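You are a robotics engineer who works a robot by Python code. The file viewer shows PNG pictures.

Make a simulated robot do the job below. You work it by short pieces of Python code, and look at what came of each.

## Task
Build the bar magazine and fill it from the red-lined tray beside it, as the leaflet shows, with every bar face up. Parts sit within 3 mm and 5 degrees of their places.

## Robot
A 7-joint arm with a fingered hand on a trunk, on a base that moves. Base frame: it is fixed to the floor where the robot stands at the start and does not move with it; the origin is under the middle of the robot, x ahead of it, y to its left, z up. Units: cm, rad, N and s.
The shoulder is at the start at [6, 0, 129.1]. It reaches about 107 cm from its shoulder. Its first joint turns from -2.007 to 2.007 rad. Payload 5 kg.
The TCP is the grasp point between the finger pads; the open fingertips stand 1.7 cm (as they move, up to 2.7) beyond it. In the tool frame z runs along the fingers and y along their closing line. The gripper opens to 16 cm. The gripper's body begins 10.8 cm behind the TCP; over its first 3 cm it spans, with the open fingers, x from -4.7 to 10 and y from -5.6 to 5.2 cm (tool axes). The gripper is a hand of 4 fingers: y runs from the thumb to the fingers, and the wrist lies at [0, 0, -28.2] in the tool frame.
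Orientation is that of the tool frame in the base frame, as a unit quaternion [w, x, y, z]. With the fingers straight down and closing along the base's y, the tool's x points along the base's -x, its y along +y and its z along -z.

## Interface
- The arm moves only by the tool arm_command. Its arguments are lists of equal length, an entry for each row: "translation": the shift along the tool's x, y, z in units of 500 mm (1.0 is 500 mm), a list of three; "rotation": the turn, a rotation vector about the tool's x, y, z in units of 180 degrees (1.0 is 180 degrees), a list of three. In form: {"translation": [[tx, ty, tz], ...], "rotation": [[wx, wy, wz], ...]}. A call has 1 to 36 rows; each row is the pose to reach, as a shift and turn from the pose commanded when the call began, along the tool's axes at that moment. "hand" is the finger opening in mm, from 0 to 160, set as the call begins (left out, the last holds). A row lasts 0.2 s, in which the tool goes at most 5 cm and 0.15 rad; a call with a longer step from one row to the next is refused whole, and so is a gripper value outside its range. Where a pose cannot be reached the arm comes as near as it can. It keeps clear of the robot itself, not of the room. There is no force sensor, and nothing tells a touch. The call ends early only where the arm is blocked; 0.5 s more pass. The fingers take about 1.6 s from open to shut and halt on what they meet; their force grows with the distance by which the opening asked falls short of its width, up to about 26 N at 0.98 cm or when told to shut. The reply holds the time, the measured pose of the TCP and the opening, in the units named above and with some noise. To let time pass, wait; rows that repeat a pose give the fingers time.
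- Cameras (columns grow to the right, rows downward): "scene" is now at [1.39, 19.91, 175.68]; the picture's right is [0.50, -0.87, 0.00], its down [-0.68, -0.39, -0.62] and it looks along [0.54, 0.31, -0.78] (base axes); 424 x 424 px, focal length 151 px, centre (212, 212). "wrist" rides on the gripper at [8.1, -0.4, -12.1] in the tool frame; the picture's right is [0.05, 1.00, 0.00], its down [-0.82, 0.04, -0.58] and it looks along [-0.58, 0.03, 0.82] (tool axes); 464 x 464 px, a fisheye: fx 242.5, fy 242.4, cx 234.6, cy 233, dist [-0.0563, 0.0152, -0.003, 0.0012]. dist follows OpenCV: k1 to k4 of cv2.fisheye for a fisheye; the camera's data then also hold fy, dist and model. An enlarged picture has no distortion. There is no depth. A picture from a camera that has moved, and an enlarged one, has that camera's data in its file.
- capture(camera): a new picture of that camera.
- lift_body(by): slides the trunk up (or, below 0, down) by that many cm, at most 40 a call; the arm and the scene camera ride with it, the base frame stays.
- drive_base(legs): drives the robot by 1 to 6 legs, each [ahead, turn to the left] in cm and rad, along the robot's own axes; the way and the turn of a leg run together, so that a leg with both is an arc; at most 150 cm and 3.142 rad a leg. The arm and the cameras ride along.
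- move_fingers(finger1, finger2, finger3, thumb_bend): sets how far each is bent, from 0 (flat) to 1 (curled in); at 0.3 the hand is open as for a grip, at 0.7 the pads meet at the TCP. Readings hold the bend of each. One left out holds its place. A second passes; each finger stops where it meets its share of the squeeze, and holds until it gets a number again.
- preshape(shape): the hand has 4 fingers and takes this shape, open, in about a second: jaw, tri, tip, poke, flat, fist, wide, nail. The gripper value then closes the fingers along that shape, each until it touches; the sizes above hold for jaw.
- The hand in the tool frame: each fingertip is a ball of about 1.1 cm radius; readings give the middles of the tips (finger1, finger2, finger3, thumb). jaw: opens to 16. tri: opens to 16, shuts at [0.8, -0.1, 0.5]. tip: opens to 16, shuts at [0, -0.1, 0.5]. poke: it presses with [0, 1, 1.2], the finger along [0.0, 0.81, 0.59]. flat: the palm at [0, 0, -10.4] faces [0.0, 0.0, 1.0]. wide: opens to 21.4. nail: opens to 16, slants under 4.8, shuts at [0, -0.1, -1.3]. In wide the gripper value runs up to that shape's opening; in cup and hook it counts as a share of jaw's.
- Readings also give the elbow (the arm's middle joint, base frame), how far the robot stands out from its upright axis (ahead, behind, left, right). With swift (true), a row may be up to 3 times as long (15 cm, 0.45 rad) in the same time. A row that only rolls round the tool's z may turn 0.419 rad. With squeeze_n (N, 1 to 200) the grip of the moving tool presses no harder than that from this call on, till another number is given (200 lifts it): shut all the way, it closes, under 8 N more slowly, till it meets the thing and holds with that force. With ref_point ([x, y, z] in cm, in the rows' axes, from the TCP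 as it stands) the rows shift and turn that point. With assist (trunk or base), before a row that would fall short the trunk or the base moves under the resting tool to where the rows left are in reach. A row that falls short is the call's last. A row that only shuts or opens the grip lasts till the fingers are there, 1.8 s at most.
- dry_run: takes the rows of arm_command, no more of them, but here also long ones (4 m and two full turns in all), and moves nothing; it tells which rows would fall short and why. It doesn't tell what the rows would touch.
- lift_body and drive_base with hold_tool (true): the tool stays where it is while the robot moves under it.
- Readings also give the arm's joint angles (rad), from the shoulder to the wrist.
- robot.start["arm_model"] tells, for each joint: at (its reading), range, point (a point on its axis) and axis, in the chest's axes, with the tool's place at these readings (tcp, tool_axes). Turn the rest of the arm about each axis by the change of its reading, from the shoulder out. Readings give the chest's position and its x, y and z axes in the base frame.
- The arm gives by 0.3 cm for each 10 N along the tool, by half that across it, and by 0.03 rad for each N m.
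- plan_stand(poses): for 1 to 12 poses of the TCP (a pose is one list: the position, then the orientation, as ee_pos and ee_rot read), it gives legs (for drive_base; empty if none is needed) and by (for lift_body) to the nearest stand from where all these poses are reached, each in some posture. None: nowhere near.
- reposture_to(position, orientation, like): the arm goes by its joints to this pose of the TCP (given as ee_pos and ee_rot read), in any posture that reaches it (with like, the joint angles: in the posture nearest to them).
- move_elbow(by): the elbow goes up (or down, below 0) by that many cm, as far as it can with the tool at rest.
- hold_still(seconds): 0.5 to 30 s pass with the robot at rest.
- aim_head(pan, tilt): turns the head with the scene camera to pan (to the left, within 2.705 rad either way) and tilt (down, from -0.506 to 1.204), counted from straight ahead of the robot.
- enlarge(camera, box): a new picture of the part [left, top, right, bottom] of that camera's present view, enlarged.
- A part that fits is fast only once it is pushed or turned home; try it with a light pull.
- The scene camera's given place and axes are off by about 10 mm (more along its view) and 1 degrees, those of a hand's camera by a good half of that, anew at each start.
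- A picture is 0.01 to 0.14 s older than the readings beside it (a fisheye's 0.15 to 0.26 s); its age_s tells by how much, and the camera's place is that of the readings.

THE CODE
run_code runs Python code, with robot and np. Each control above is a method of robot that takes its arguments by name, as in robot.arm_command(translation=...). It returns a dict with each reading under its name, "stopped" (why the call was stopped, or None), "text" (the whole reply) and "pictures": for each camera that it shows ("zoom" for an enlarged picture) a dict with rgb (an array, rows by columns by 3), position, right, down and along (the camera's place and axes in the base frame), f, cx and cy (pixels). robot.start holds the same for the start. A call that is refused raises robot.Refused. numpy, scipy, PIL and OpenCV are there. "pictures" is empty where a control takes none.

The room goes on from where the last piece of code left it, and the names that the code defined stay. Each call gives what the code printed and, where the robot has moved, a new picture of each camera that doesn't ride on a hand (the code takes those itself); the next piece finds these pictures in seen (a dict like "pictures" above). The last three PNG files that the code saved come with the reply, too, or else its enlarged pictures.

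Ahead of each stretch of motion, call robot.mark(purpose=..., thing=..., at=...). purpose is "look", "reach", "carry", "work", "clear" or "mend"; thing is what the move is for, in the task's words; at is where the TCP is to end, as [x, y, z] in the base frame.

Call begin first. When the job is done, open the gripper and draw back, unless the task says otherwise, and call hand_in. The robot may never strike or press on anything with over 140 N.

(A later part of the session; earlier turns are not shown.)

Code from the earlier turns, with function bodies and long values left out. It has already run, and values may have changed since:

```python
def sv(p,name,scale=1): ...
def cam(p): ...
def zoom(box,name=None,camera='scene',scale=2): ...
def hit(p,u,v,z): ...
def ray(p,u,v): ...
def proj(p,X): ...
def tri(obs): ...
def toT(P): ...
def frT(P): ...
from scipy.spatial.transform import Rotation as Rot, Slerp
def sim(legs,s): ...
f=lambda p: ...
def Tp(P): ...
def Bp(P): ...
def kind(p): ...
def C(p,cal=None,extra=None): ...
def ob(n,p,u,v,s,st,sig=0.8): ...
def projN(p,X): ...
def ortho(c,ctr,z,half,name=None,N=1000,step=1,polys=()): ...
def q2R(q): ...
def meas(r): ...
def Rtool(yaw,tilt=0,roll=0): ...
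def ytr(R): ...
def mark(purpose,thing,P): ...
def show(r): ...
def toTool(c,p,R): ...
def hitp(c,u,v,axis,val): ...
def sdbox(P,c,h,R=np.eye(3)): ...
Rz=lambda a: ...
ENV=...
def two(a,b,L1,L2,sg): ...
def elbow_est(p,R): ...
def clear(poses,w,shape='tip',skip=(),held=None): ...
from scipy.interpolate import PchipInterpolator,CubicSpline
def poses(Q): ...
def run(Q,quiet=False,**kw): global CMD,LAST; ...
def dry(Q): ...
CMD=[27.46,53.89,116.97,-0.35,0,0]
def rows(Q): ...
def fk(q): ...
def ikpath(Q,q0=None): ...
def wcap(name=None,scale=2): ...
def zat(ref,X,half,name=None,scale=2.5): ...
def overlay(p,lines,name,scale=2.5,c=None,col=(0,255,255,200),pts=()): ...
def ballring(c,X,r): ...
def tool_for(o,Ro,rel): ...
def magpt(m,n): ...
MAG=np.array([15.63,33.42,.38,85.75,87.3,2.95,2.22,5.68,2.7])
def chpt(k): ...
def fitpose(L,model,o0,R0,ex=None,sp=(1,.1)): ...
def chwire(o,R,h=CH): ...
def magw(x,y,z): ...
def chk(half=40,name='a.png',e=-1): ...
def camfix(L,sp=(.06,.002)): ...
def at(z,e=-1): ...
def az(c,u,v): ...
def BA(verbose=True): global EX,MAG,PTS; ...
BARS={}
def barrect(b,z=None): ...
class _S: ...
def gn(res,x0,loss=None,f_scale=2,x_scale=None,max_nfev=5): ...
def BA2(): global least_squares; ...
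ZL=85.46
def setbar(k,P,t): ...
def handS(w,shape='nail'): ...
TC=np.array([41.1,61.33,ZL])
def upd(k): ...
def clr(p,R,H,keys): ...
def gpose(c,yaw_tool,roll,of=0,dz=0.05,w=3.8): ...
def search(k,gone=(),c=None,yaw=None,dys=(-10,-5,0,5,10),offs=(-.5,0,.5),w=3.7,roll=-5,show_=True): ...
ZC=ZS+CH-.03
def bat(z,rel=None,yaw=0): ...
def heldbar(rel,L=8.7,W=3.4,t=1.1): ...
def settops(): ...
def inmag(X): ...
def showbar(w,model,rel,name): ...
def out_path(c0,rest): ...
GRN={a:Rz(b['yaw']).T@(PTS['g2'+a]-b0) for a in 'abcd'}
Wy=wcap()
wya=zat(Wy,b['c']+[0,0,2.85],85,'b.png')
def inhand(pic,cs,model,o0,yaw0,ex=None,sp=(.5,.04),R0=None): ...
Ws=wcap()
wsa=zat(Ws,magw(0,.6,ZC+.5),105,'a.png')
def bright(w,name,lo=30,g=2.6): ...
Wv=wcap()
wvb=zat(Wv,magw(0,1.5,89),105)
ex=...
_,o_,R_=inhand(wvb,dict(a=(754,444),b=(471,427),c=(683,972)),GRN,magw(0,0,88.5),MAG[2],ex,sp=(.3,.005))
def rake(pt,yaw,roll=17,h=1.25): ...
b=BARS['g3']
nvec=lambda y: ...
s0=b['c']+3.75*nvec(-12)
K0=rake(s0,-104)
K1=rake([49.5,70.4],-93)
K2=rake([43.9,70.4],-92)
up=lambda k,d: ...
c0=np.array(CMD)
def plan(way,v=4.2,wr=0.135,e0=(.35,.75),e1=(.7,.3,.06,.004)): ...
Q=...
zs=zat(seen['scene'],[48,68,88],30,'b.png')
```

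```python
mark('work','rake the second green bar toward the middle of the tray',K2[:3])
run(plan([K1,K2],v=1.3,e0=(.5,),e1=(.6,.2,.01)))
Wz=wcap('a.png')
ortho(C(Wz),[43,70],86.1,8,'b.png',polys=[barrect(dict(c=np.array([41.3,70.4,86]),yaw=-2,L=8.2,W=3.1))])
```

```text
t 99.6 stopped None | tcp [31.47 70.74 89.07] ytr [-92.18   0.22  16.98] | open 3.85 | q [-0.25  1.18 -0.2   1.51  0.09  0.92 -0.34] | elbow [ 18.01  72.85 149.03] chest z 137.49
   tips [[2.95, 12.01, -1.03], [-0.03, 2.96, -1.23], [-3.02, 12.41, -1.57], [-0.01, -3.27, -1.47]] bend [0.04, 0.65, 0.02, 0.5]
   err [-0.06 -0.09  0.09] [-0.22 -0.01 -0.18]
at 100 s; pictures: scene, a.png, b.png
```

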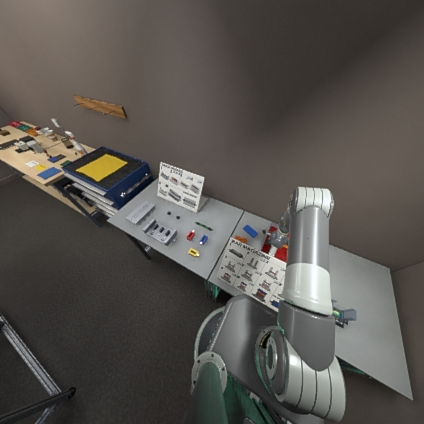

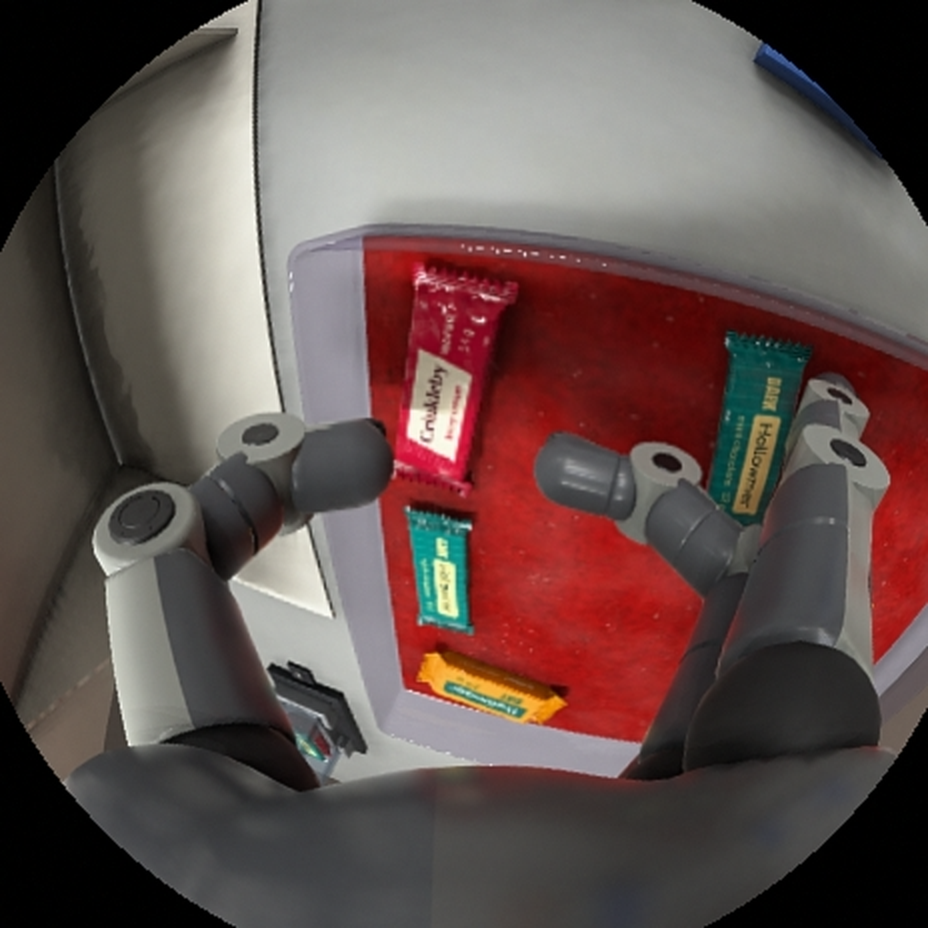

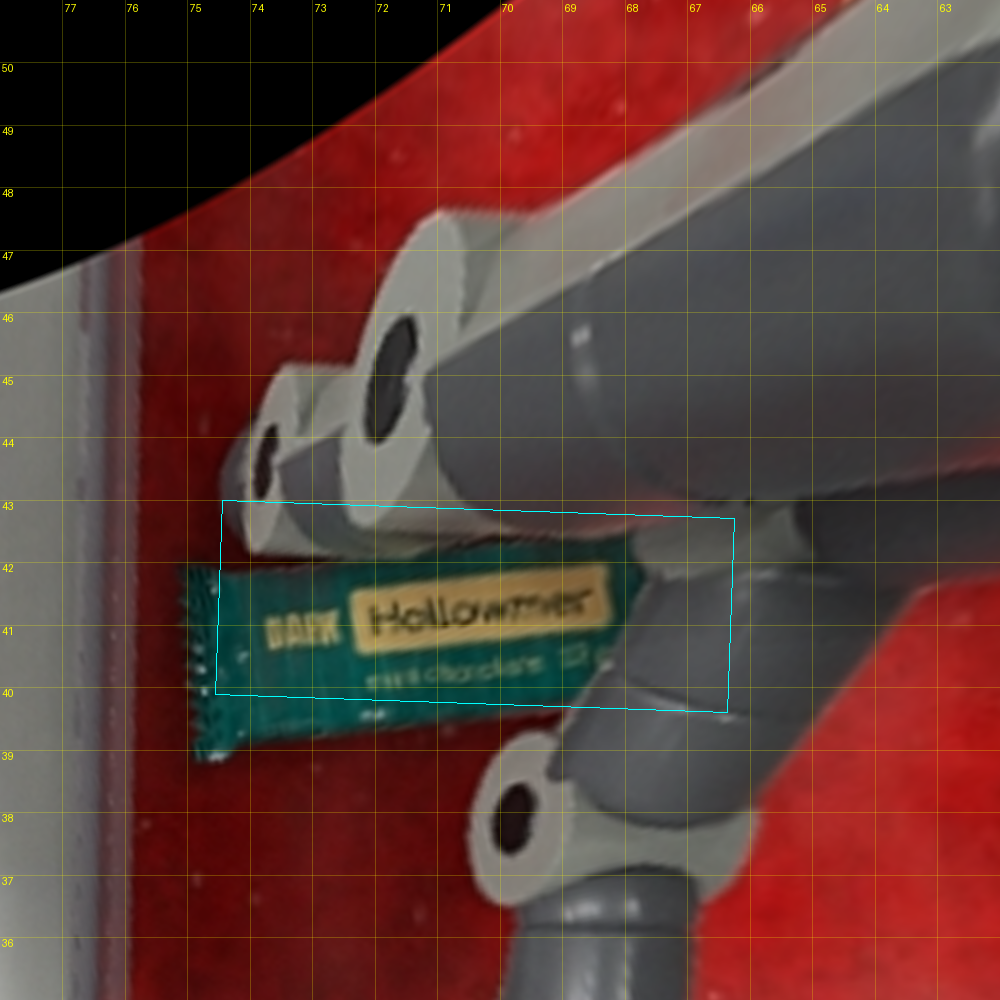

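```python
wzr=zat(Wz,[29,70.5,86],90,'c.png')
b=BARS['g3']; b['c']=np.array([40.85,70.9,86.]); b['yaw']=6; upd('g3')
yw=-90; ROLL=-3
G,Rg=gpose(b['c'],yw,ROLL,0,dz=0,w=3.9); print(clear([(G,Rg)],3.9,shape='nail',skip=('table',)))
c0=np.array(CMD)
Q=plan([c0+[1.2,0,1.3,0,0,-1],[37.5,70.8,91.5,-90.5,0,5],list(G+[0,0,3.6])+[yw,0,ROLL]],v=3,wr=.1)
print(len(Q),clear(poses(Q),3.9,shape='nail',skip=('table',)))
mark('reach','second green bar',G)
run(Q)
Ww=wcap(); wwa=zat(Ww,b['c'],75,'a.png')
```

```text
{'trayB': (1.5, 0, 44), 'trayL': (0.8, 0, 8), 'r1': (2.1, 0, 52), 'g3': (0.4, 0, 29), 'o2': (2.6, 0, 42)}
8 {'trayF': (2.2, 0, 56), 'trayB': (2.0, 6, 44), 'trayL': (1.4, 1, 13), 'r1': (4.0, 0, 29), 'g3': (0.8, 0, 44), 'o2': (2.1, 0, 44)}
t 101.4 stopped None | tcp [40.79 70.88 89.39] ytr [-90.07   0.03  -3.19] | open 3.85 | q [-0.24  1.13 -0.17  1.54  0.22  0.51 -0.28] | elbow [ 17.45  72.68 150.55] chest z 137.49
   tips [[3.02, 12.41, -1.25], [-0.03, 2.96, -1.23], [-3.02, 12.41, -1.57], [-0.01, -3.27, -1.47]] bend [0.02, 0.65, 0.02, 0.5]
   err [-0.17 -0.02  0.12] [-0.03 -0.19 -0.07]
at 101 s; pictures: scene, c.png, a.png
```

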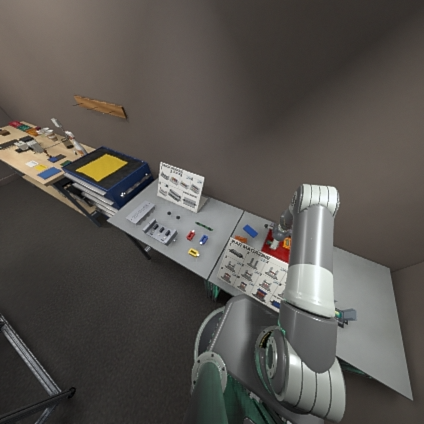

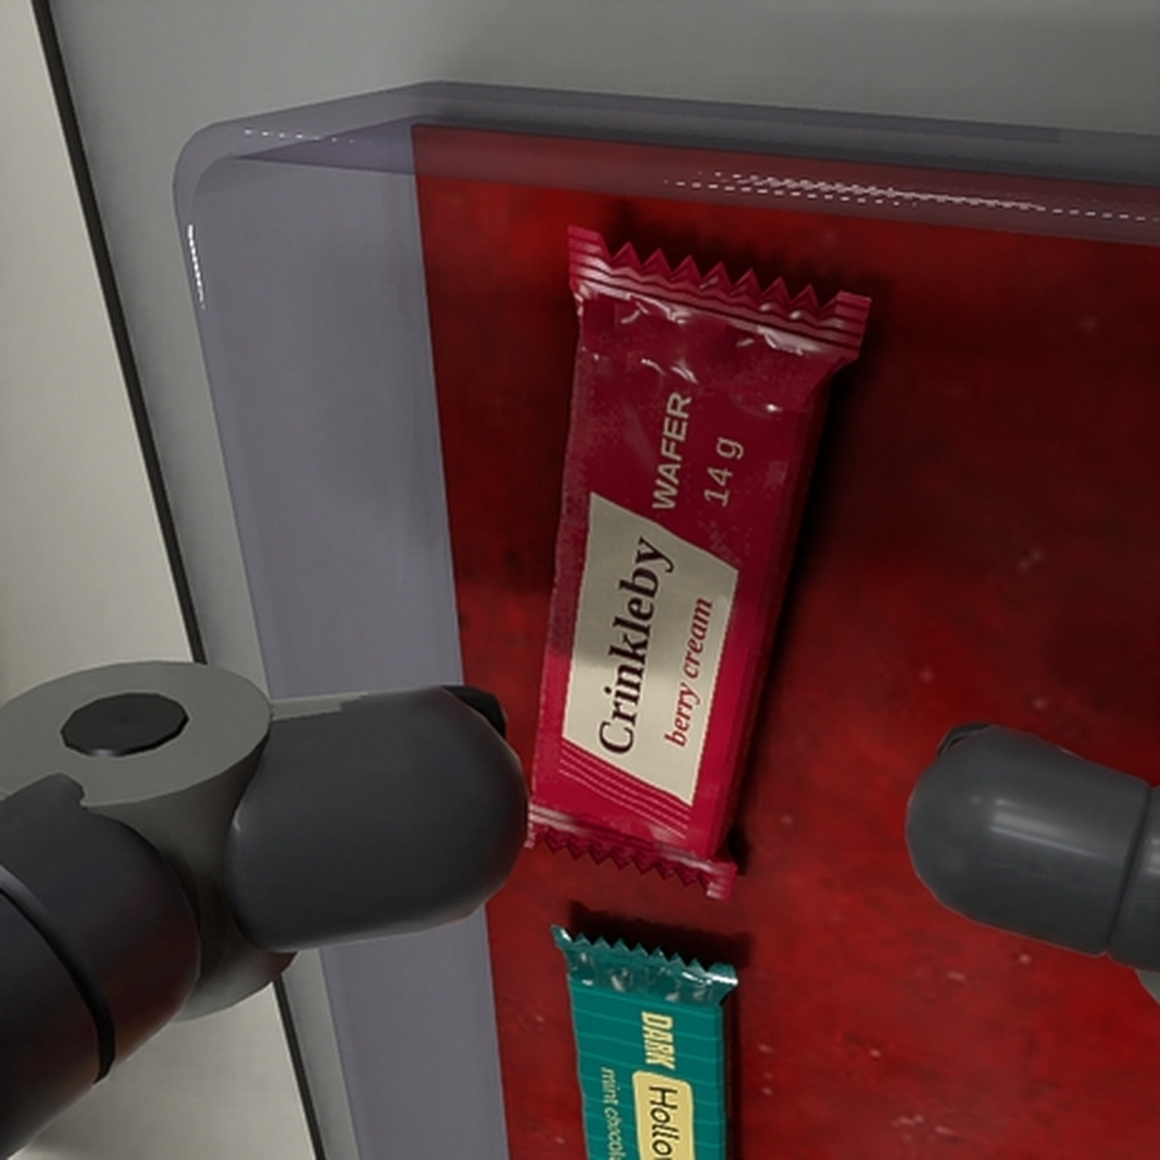

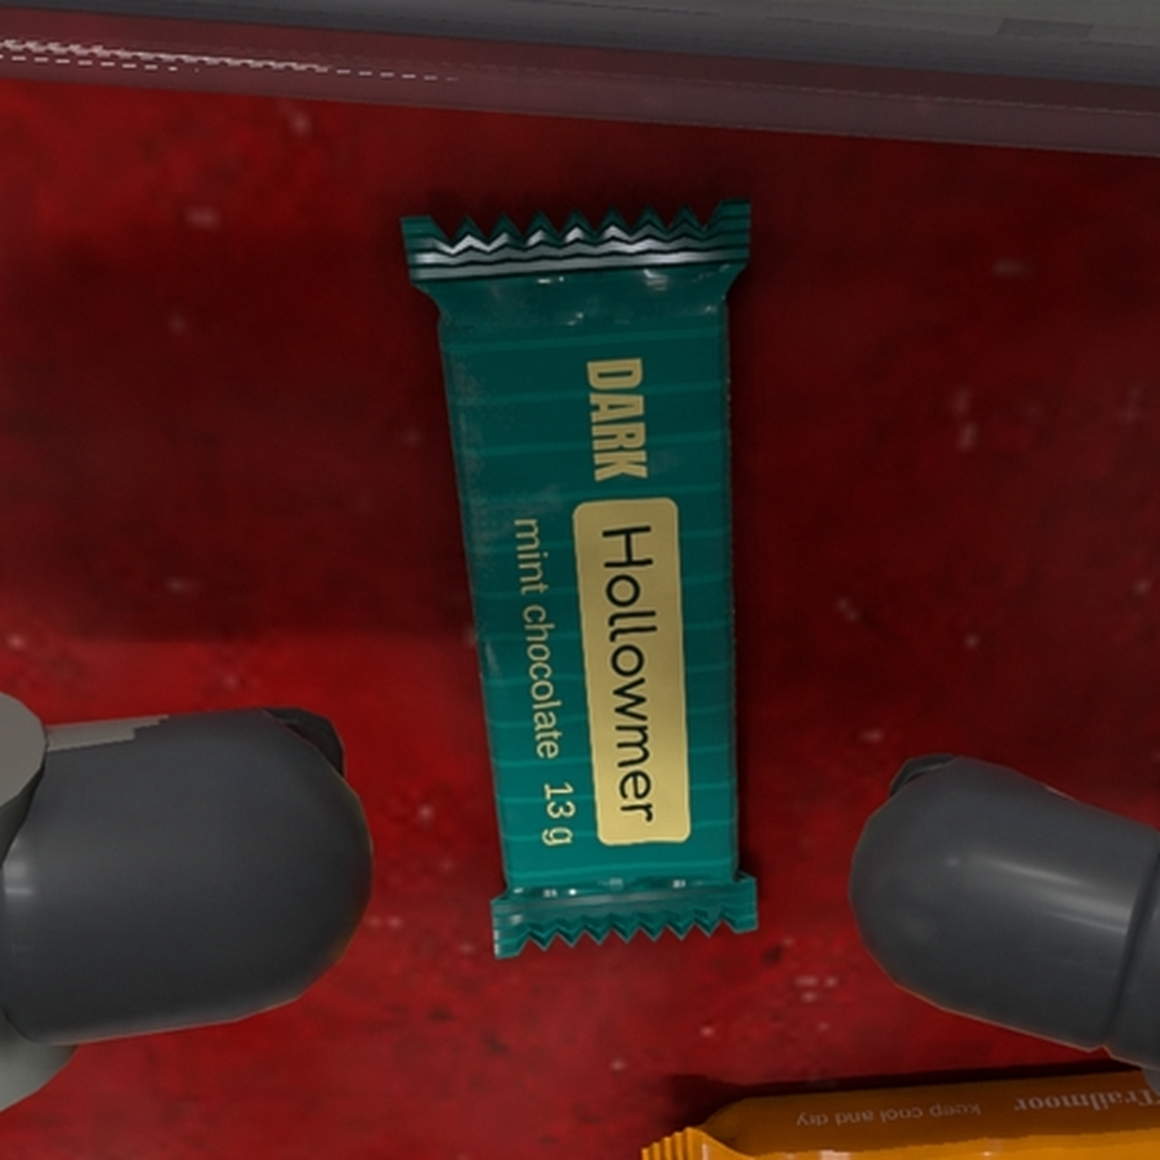

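```python
_,o_,R_=inhand(wwa,dict(a=(752,199),b=(401,217),c=(756,929),d=(496,958)),GRN,np.array([40.85,70.9,ZL]),6,sp=(.5,.003))
def pick(k,o_,R_,yw,roll,thing,ztop,of=0):
    global Wy,wya
    b=BARS[k]; b['c']=np.r_[o_[:2],86.]; b['yaw']=(Rot.from_matrix(R_).as_euler('ZYX',degrees=True)[0]+90)%180-90; upd(k)
    G,Rg=gpose(b['c'],yw,roll,of,dz=0,w=3.9)
    Q=plan([list(G)+[yw,0,roll]],v=2.0,e0=(.5,),e1=(.55,.15)); res=clear(poses(Q),3.9,shape='nail',skip=('table',)); print(res)
    assert min(v[0] for v in res.values())>0.15
    run(Q)
    run([CMD],hand=0,squeeze_n=8)
    c0=np.array(CMD); mark('carry',thing+' into the magazine',magw(0,0,ztop+.4))
    run([c0+[0,0,d,0,0,0] for d in (.7,1.5,2.3,2.8,2.85)])
    Wy=wcap(); wya=zat(Wy,b['c']+[0,0,2.85],85,'a.png'); ENV.pop(k)
pick('g3',o_,R_,-89,-4,'second green bar',89.6)
```

```text
res px [ 0.9 -0.2 -0.5  0.5 -0.1 -1.6 -0.2  0.6] sd [0.01 0.02 0.04] [0.17 0.18 0.09]
pose [40.99 70.94 85.54] [ 5.98 -0.09 -0.11] in tool [ 0.04 -0.16  3.73]
{'trayB': (1.3, 2, 44), 'trayL': (0.6, 3, 9), 'r1': (2.1, 3, 52), 'g3': (0.5, 3, 29), 'o2': (3.0, 3, 42)}
t 102.6 stopped None | tcp [41.01 70.89 85.82] ytr [-89.09   0.21  -3.74] | open 3.85 | q [-0.23  1.21 -0.15  1.5   0.23  0.45 -0.28] | elbow [ 18.27  72.55 147.51] chest z 137.49
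   tips [[3.02, 12.41, -1.25], [-0.03, 2.96, -1.23], [-3.02, 12.41, -1.57], [-0.01, -3.27, -1.47]] bend [0.02, 0.65, 0.02, 0.5]
   err [-0.1  -0.05  0.11] [-0.22  0.26 -0.1 ]
t 104.3 stopped None | tcp [41.01 70.88 85.84] ytr [-89.09   0.21  -3.74] | open 1.85 | q [-0.23  1.21 -0.15  1.5   0.23  0.45 -0.28] | elbow [ 18.27  72.55 147.51] chest z 137.49
   tips [[2.99, 11.27, -0.5], [-0.05, 1.77, -1.16], [-2.96, 11.55, -0.73], [0.01, -2.5, -1.42]] bend [0.12, 0.72, 0.1, 0.54]
   err [-0.1  -0.06  0.13] [-0.22  0.26 -0.1 ]
t 105.5 stopped None | tcp [41.08 70.91 88.55] ytr [-89.25   0.16  -3.99] | open 1.85 | q [-0.24  1.15 -0.16  1.54  0.22  0.48 -0.28] | elbow [ 17.55  72.49 149.45] chest z 137.49
   tips [[3.0, 9.67, 0.37], [-0.05, 1.77, -1.16], [-3.03, 9.69, 0.37], [0.01, -2.5, -1.42]] bend [0.26, 0.72, 0.25, 0.54]
   err [-0.02 -0.03 -0.01] [-0.16  0.01 -0.25]
at 106 s; pictures: scene, a.png
```

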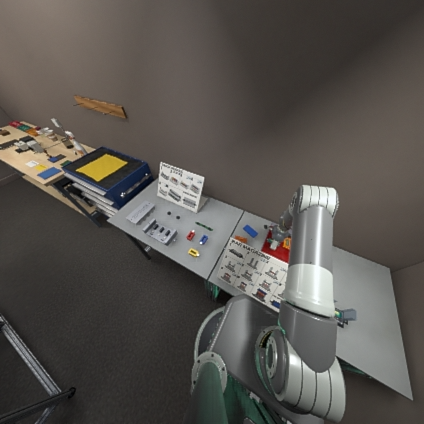

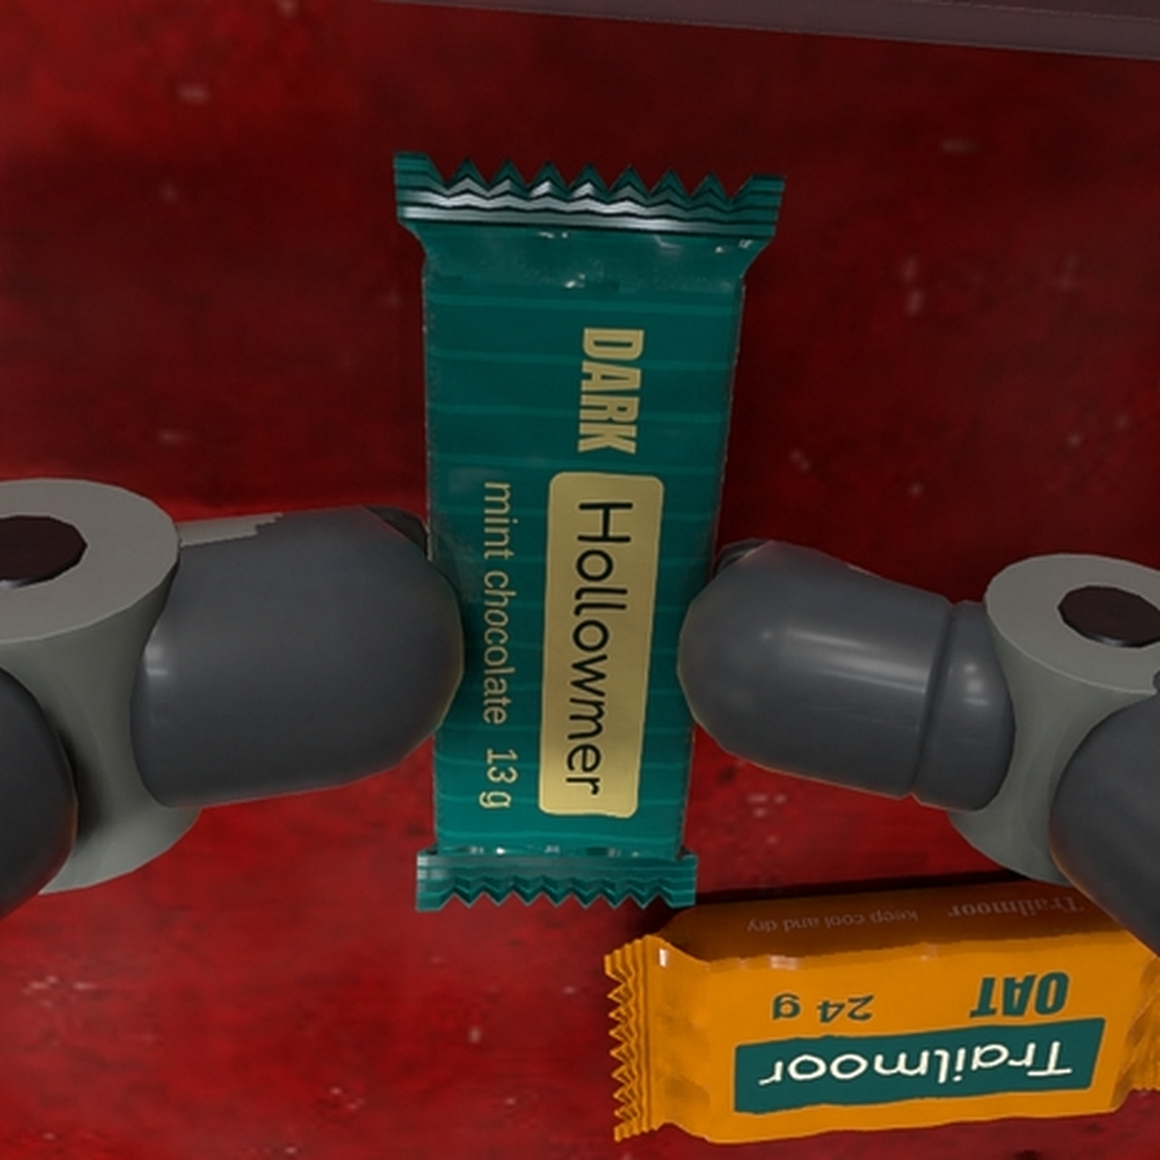

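```python
BT,o_,R_=inhand(wya,dict(a=(785,176),b=(392,153),c=(692,905),d=(416,912)),GRN,o_+[0,0,2.8],1)
def carry(L=8.2,W=3.1,t=.95,flip=0,mid=None):
    global Ws,wsa
    h=np.array(bat(ZC+.7,yaw=flip)); c0=np.array(CMD); print(h)
    m=mid or [(c0[0]*.7+h[0]*.3),(c0[1]*.6+h[1]*.4),99.5,(c0[3]+h[3])/2,0,-3]
    Q=plan([c0+[-.3,-.6,4.5,0,0,0],m,[24,38.5,102,h[3]*.9+c0[3]*.1,h[4],h[5]],h+[1.5,.3,1.2,0,0,0],h],v=3.8)
    res=clear(poses(Q[1:]),2.5,shape='nail',held=heldbar(BT,L,W,t)); print(len(Q),res)
    assert min(v[0] for v in res.values())>0.55
    run(Q)
    Ws=wcap(); wsa=zat(Ws,magw(0,.6,ZC+.5),105,'a.png')
carry()
```

```text
res px [-0.1  0.5  0.  -0.5  0.2 -0.5 -0.1  0.4] sd [0.01 0.02 0.04] [0.34 0.6  0.1 ]
pose [40.89 70.89 88.25] [ 0.82 -3.2  -0.89] in tool [-0.05 -0.24  0.3 ]
[ 15.82  33.54  99.3  -89.48  -0.9   -0.8 ]
18 {'trayB': (4.8, 0, 44), 'trayL': (3.2, 0, 88), 'ch1': (0.7, 16, 84), 'ch2': (0.7, 16, 88)}
t 109.5 stopped None | tcp [15.75 33.48 99.44] ytr [-89.33  -0.6   -0.99] | open 1.84 | q [ 0.68  0.75 -0.07  2.05  0.1   0.4  -1.05] | elbow [  4.02  45.55 163.53] chest z 137.52
   tips [[3.0, 9.67, 0.37], [-0.05, 1.77, -1.16], [-3.03, 9.69, 0.37], [0.01, -2.5, -1.42]] bend [0.26, 0.72, 0.25, 0.54]
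   err [-0.06 -0.07  0.14] [-0.3  -0.19  0.14]
at 110 s; pictures: scene, a.png
```

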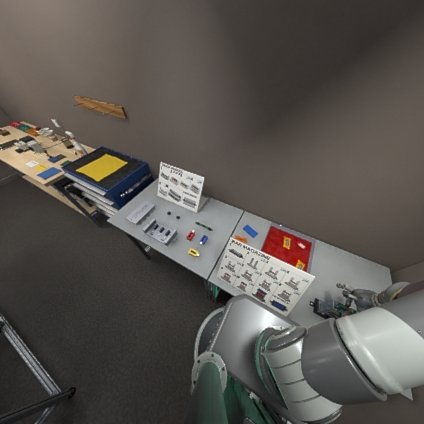

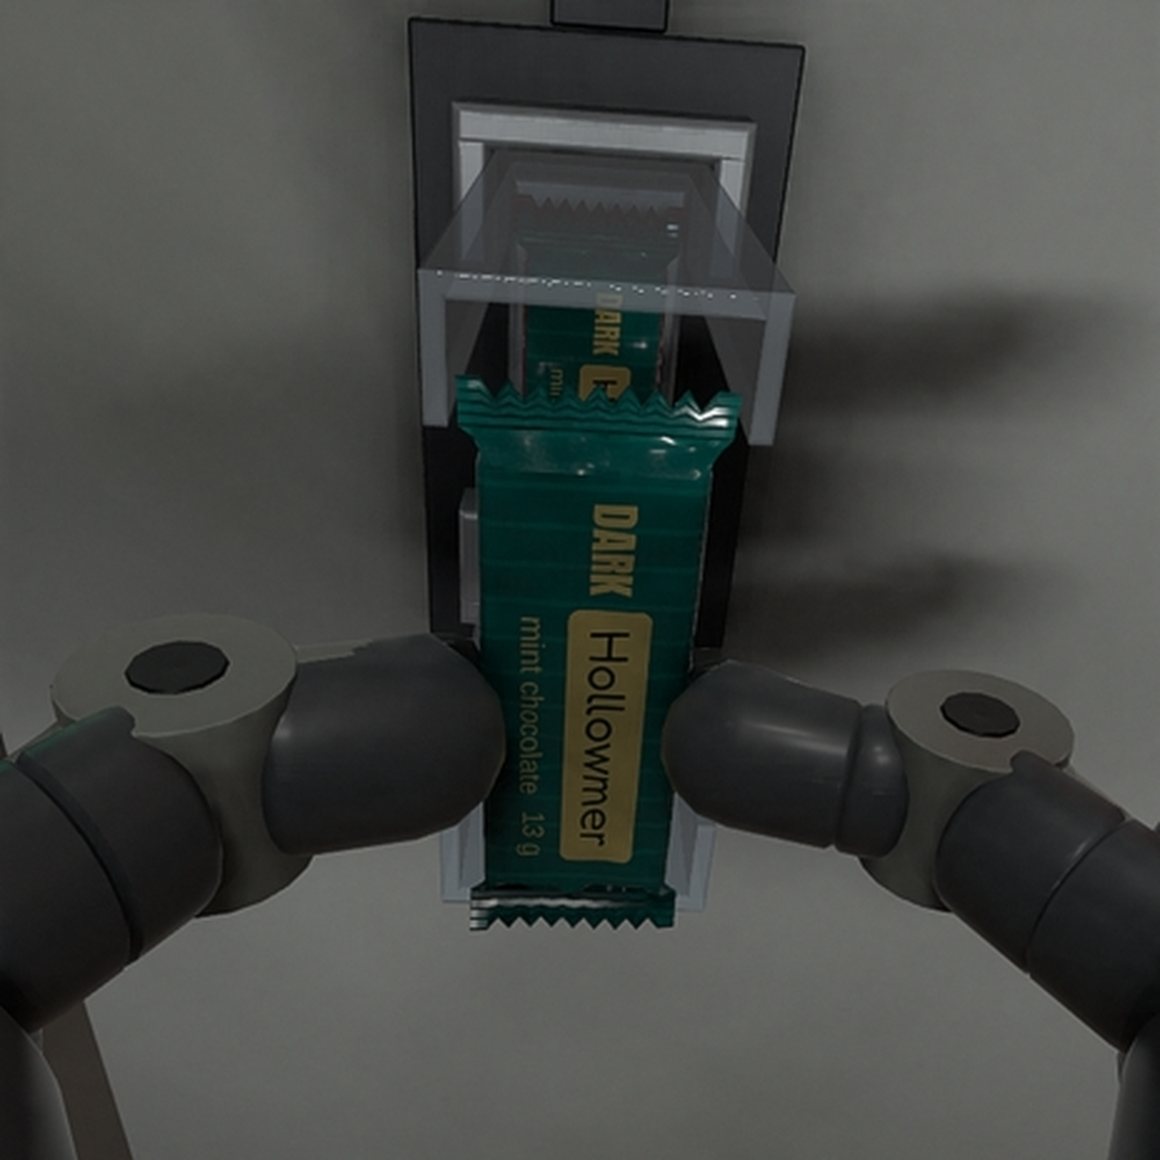

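```python
ex=camfix([(wsa,2.5,k,u,v) for k,(u,v) in dict(LwF=(418,269),LwB=(797,294),LfF=(424,426),LfB=(773,446),RwF=(442,902),RwB=(704,910),oc_F_L=(452,102),oc_B_L=(756,123)).items()],sp=(.15,.006))
BT,o_,R_=inhand(wsa,dict(a=(742,394),b=(455,375),c=(672,925),d=(471,930)),GRN,magw(0,0,ZC+.7),MAG[2],ex,sp=(.3,.02)); print(inmag(o_))
def lower(z):
    global Wv,wvb
    zs=np.r_[98.5,97.6,np.linspace(97.6,z+.45,max(2,int(np.ceil((97.6-z-.45)/2))+1))[1:],z+.04,z,z]
    run([bat(v) for v in zs]); Wv=wcap(); wvb=zat(Wv,magw(0,1.5,z),105); bright(wvb,'a.png')
assert np.abs(inmag(o_)[:2]).max()<.3
lower(90.1)
```

```text
camfix [-0.03  0.09  0.06] [-0.   -0.01  0.07] res [-0.   0.5 -0.1 -0.2 -0.1 -0.1  0.3 -0.3 -0.1 -0.2 -0.1  0.4 -0.2  0.   0.2  0. ]
res px [-0.1  0.1  0.1 -0.1  0.2 -0.2 -0.2  0.2] sd [0.01 0.03 0.05] [0.42 0.64 0.14]
pose [15.53 33.51 99.04] [ 0.59 -0.35 -0.06] in tool [-0.04 -0.29  0.25]
[-0.05  0.02 99.04]
t 111.4 stopped None | tcp [15.85 33.39 90.36] ytr [-89.82  -1.15  -0.57] | open 1.84 | q [ 0.72  0.97 -0.03  1.95  0.14  0.27 -1.02] | elbow [  6.79  42.01 155.97] chest z 137.52
   tips [[3.0, 9.67, 0.37], [-0.05, 1.77, -1.16], [-3.03, 9.69, 0.37], [0.01, -2.5, -1.42]] bend [0.26, 0.72, 0.25, 0.54]
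   err [-0.02 -0.14  0.  ] [ 0.19 -0.12 -0.09]
at 111 s; pictures: scene, a.png
```

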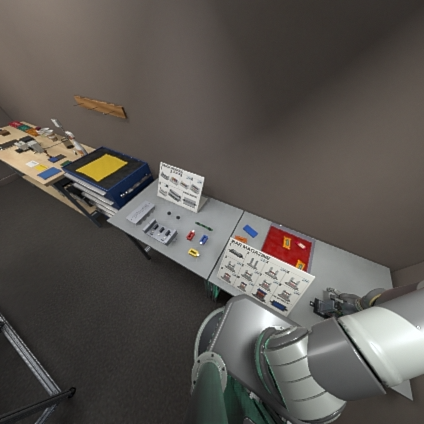

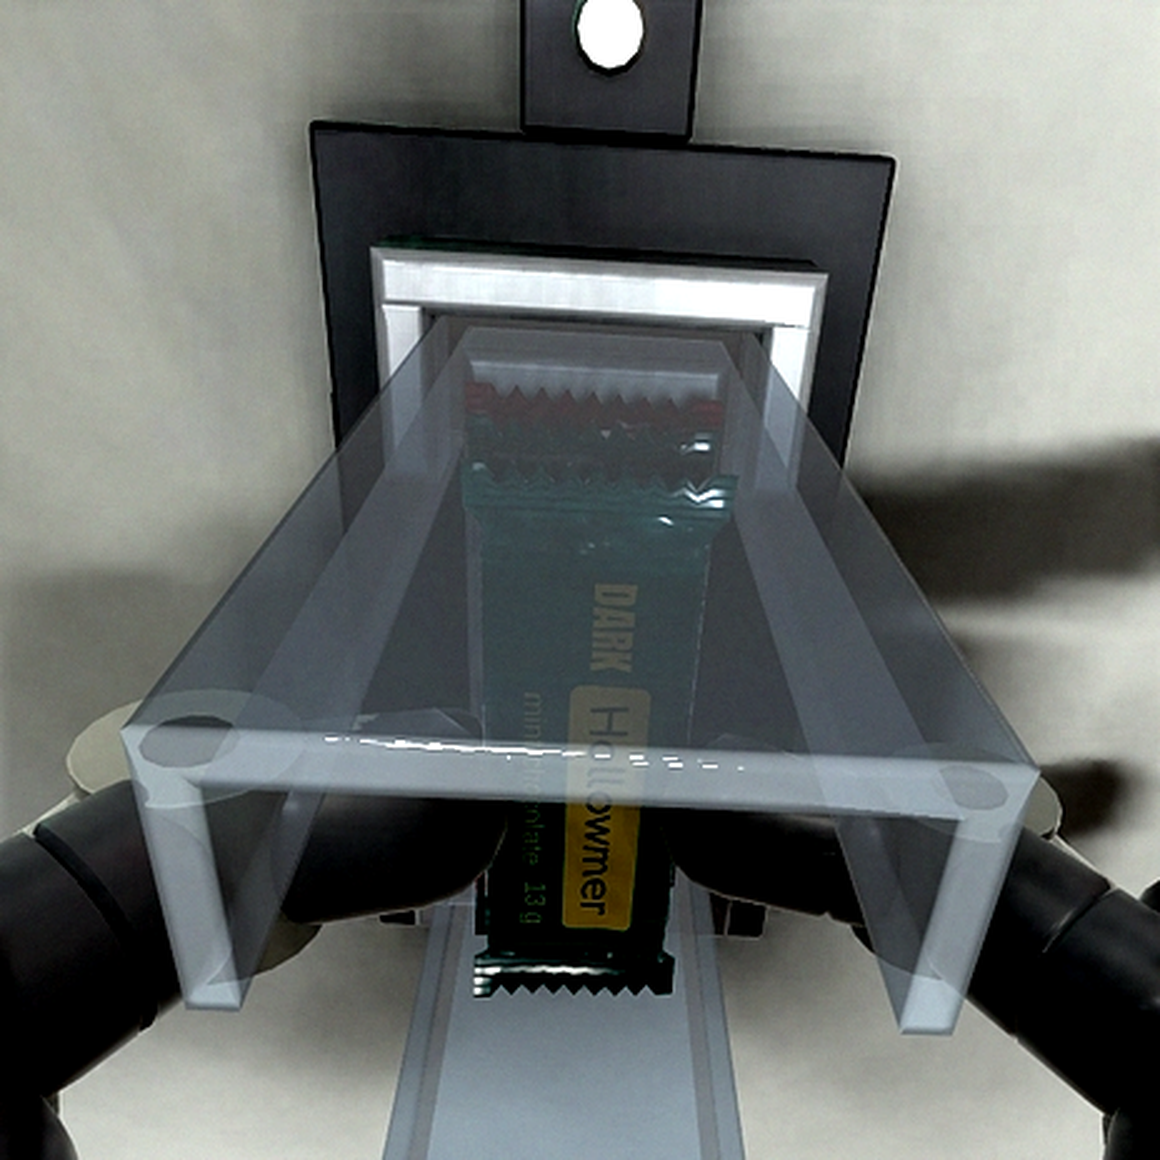

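```python
import inspect
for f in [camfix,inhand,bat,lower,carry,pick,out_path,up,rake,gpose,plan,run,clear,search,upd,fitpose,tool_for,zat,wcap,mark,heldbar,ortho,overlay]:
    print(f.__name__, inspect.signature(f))
ex=camfix([(wvb,2.5,'oc_F_L',371,247),(wvb,2.5,'oc_B_L',829,273),(wvb,2.5,'co_F_L',387,473),(wvb,2.5,'co_B_L',794,493),(wvb,2.5,'LwF',121,731),(wvb,2.5,'LwB',1041,773),(wvb,2.5,'LfF',185,1008),(wvb,2.5,'LfB',952,1034)])
print(ex)
print(BT)
BT_old=BT
BT,o_,R_=inhand(wvb,{'a':(739,476),'b':(461,461),'c':(672,992),'d':(473,996)},GRN,magw(0,0,90.1),MAG[2],ex,sp=(.3,.02))
print(BT,o_,R_)
print(CMD, bat(89.85), bat(89.6))
```

```text
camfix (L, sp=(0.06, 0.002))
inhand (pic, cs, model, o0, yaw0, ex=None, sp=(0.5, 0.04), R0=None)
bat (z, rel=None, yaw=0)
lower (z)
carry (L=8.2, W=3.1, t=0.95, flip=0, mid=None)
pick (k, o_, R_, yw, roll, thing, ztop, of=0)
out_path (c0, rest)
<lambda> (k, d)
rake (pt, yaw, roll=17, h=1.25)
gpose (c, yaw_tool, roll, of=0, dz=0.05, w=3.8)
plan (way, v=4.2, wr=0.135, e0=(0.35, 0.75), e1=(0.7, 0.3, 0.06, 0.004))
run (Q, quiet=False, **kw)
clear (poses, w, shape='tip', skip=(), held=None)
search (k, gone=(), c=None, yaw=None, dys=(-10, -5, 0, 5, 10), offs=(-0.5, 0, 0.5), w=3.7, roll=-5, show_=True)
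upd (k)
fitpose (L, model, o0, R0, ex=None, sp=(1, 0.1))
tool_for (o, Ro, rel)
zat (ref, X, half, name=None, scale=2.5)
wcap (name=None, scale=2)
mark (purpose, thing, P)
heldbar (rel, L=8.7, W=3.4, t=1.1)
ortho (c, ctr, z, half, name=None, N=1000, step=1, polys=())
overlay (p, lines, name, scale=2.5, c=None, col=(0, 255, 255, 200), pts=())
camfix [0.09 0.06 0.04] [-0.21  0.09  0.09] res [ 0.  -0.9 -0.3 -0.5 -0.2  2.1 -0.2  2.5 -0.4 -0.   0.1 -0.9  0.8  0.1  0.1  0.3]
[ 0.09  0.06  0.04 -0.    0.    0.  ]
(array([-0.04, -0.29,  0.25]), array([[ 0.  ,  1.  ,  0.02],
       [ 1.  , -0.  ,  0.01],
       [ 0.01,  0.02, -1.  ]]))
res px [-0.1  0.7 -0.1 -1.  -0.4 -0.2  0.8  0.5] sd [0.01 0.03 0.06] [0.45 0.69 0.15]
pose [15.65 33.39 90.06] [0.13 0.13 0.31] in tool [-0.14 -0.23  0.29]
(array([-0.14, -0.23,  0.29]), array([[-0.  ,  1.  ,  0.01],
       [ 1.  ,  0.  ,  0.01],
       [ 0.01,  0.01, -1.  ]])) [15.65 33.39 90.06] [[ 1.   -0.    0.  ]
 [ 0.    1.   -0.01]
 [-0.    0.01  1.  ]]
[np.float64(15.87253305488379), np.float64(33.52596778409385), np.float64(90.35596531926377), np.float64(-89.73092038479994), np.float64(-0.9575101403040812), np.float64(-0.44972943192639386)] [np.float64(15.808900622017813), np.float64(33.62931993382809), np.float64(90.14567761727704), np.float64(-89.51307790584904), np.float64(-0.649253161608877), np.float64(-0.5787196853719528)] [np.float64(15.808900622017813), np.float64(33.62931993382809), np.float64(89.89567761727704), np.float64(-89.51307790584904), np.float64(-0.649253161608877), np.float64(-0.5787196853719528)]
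at 111 s; pictures: none, as the robot has not moved
```

```python
run([bat(89.85),bat(89.6),bat(89.55)])
mark('clear','green bar',[CMD[0],CMD[1],101])
run([CMD],hand=39,squeeze_n=20)
wvc=zat(wcap(),magw(0,0,91),8.5,'wvc.png')
print(CMD)
```

```text
t 112.5 stopped None | tcp [15.77 33.54 89.96] ytr [-89.34  -0.57  -0.57] | open 1.84 | q [ 0.71  0.98 -0.04  1.95  0.15  0.25 -1.01] | elbow [  7.49  42.08 155.74] chest z 137.52
   tips [[3.0, 9.67, 0.37], [-0.05, 1.77, -1.16], [-3.03, 9.69, 0.37], [0.01, -2.5, -1.42]] bend [0.26, 0.72, 0.25, 0.54]
   err [-0.04 -0.08  0.11] [-0.08  0.    0.18]
t 114.2 stopped None | tcp [15.74 33.52 89.96] ytr [-89.34  -0.57  -0.57] | open 3.84 | q [ 0.71  0.98 -0.04  1.95  0.15  0.25 -1.01] | elbow [  7.49  42.08 155.74] chest z 137.52
   tips [[3.01, 12.31, -1.52], [0.04, 3.01, -1.17], [-2.95, 12.29, -1.23], [0.03, -3.3, -1.35]] bend [0.02, 0.65, 0.02, 0.5]
   err [-0.06 -0.11  0.11] [-0.08  0.    0.18]
[np.float64(15.808900622017813), np.float64(33.62931993382809), np.float64(89.84567761727705), np.float64(-89.51307790584904), np.float64(-0.649253161608877), np.float64(-0.5787196853719528)]
at 114 s; pictures: scene, wvc.png
```

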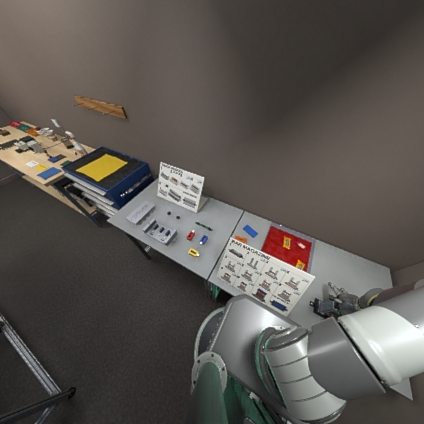

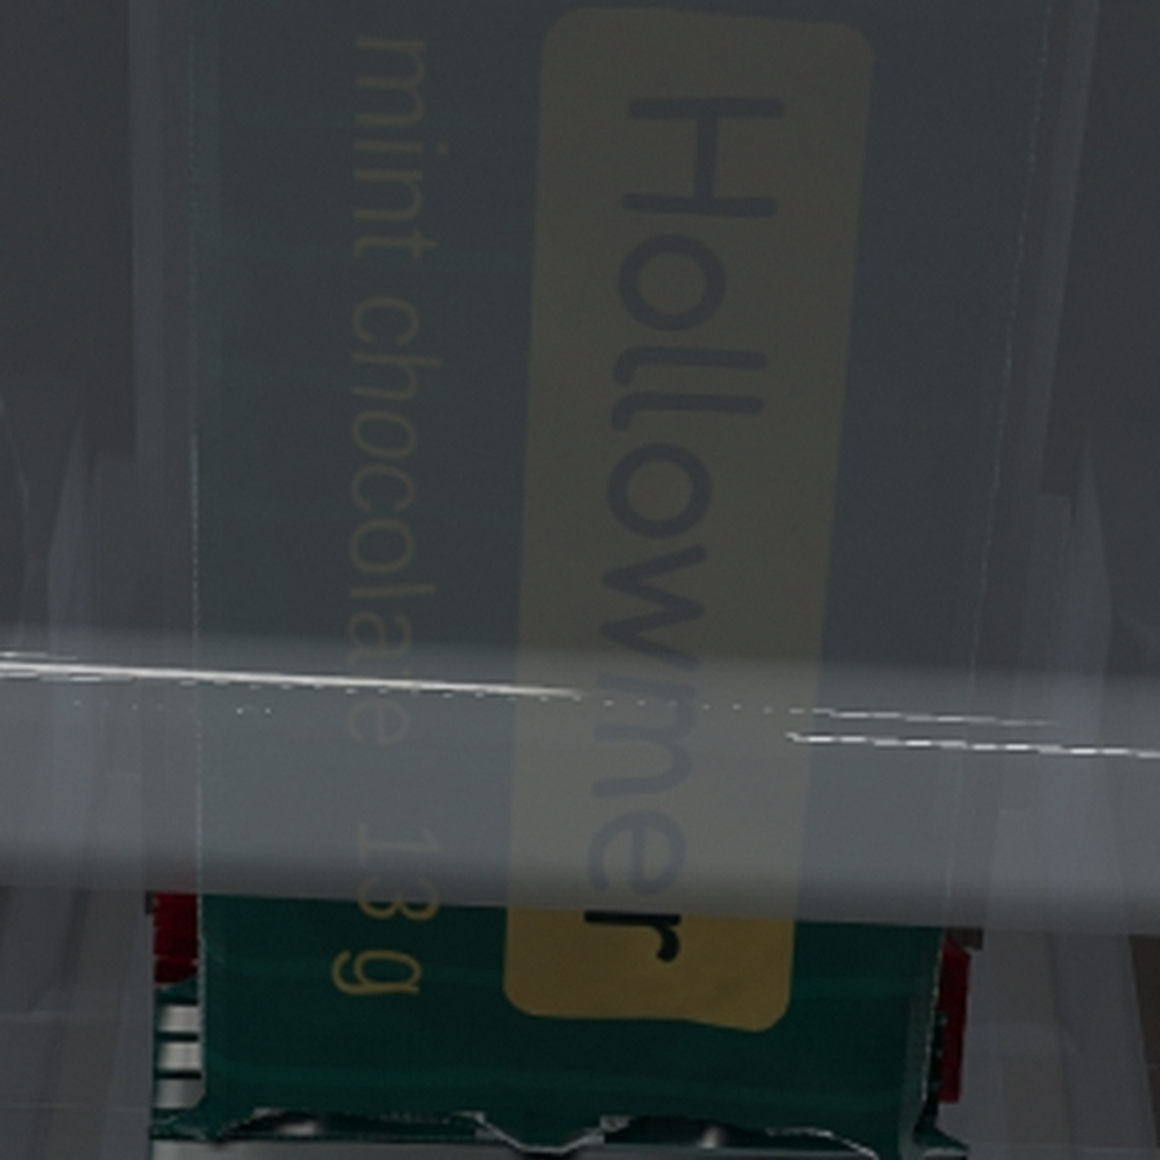

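```python
print({k:(v if k!='rgb' else v.shape) for k,v in wvb.items()})
wvc=zat(wcap(),magw(0,0,91),62,'wvc.png')
print(wvc['f'])
```

```text
{'position': array([ 76.15,  30.18, 102.66]), 'right': array([0.95, 0.32, 0.01]), 'down': array([ 0.26, -0.79,  0.56]), 'along': array([ 0.19, -0.53, -0.83]), 'f': 419.6, 'cx': 244.0, 'cy': 323.8, 'age_s': 0.21, 'rgb': (464, 464, 3)}
853.9
at 114 s; pictures: wvc.png
```

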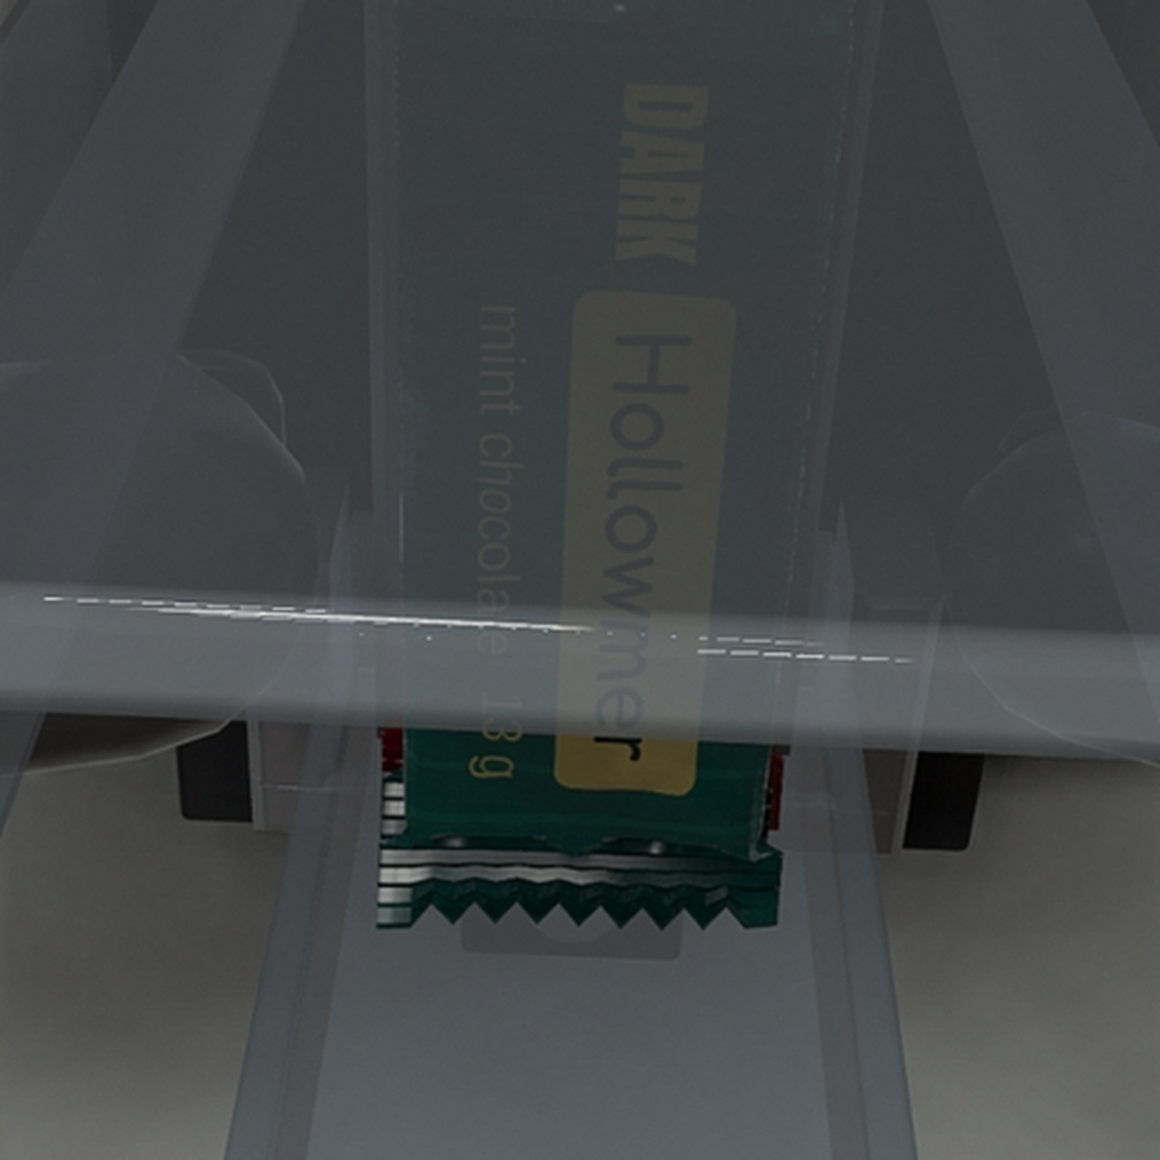

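```python
wvc=zat(wcap(),magw(0,0,90.5),125,'wvc.png')
print(wvc['f'],wvc['cx'],wvc['cy'])
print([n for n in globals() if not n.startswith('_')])
```

```text
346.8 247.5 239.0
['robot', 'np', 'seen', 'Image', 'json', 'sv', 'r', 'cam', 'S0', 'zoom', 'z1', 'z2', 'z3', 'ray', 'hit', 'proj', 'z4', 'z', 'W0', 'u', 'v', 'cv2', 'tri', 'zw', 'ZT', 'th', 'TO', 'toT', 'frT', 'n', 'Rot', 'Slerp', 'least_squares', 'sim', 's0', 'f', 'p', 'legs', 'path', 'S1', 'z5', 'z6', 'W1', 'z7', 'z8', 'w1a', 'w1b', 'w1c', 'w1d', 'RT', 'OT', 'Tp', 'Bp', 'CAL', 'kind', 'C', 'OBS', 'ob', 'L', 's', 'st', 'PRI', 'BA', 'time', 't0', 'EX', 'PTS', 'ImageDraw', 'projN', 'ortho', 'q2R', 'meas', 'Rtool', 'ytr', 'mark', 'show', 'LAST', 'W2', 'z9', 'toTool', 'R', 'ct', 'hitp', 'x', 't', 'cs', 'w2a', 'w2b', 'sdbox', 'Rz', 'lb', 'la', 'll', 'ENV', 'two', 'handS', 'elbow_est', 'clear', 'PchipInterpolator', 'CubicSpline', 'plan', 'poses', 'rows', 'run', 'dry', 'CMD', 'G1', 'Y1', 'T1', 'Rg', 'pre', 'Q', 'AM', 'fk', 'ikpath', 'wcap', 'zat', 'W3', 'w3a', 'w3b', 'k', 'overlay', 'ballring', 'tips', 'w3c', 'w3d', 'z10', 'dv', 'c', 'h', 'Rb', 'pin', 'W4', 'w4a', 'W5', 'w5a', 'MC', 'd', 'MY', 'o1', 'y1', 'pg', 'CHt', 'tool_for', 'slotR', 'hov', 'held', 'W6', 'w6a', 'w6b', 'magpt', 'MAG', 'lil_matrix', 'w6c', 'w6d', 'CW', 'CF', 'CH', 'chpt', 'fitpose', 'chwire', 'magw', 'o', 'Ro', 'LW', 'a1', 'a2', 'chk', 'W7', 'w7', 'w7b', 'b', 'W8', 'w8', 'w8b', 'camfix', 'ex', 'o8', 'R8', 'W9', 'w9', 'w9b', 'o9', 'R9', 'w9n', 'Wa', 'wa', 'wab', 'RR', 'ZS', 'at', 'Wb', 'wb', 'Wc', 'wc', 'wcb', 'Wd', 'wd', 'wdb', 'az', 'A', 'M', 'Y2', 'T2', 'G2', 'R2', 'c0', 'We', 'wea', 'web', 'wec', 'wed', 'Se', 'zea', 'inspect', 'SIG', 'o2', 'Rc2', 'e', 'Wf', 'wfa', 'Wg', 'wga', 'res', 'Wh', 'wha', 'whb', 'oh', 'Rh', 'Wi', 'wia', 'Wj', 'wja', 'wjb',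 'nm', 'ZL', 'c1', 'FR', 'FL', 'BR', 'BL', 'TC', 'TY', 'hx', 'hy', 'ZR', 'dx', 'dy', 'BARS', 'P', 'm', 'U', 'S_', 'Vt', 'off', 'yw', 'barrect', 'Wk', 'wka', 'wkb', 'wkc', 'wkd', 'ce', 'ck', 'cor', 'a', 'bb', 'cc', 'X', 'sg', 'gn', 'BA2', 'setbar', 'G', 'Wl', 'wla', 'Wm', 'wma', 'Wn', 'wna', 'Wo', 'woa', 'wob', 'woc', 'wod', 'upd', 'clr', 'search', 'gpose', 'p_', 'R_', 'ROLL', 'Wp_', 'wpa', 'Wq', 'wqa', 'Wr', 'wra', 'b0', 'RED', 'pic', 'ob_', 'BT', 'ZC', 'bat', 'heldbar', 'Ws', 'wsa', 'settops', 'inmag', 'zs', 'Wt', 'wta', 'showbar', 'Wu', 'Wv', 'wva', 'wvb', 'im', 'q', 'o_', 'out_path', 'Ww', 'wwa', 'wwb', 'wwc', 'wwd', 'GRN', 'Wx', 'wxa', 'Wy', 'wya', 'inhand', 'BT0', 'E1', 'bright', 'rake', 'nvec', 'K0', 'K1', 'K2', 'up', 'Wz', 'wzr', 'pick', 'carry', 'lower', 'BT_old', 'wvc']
at 114 s; pictures: wvc.png
```

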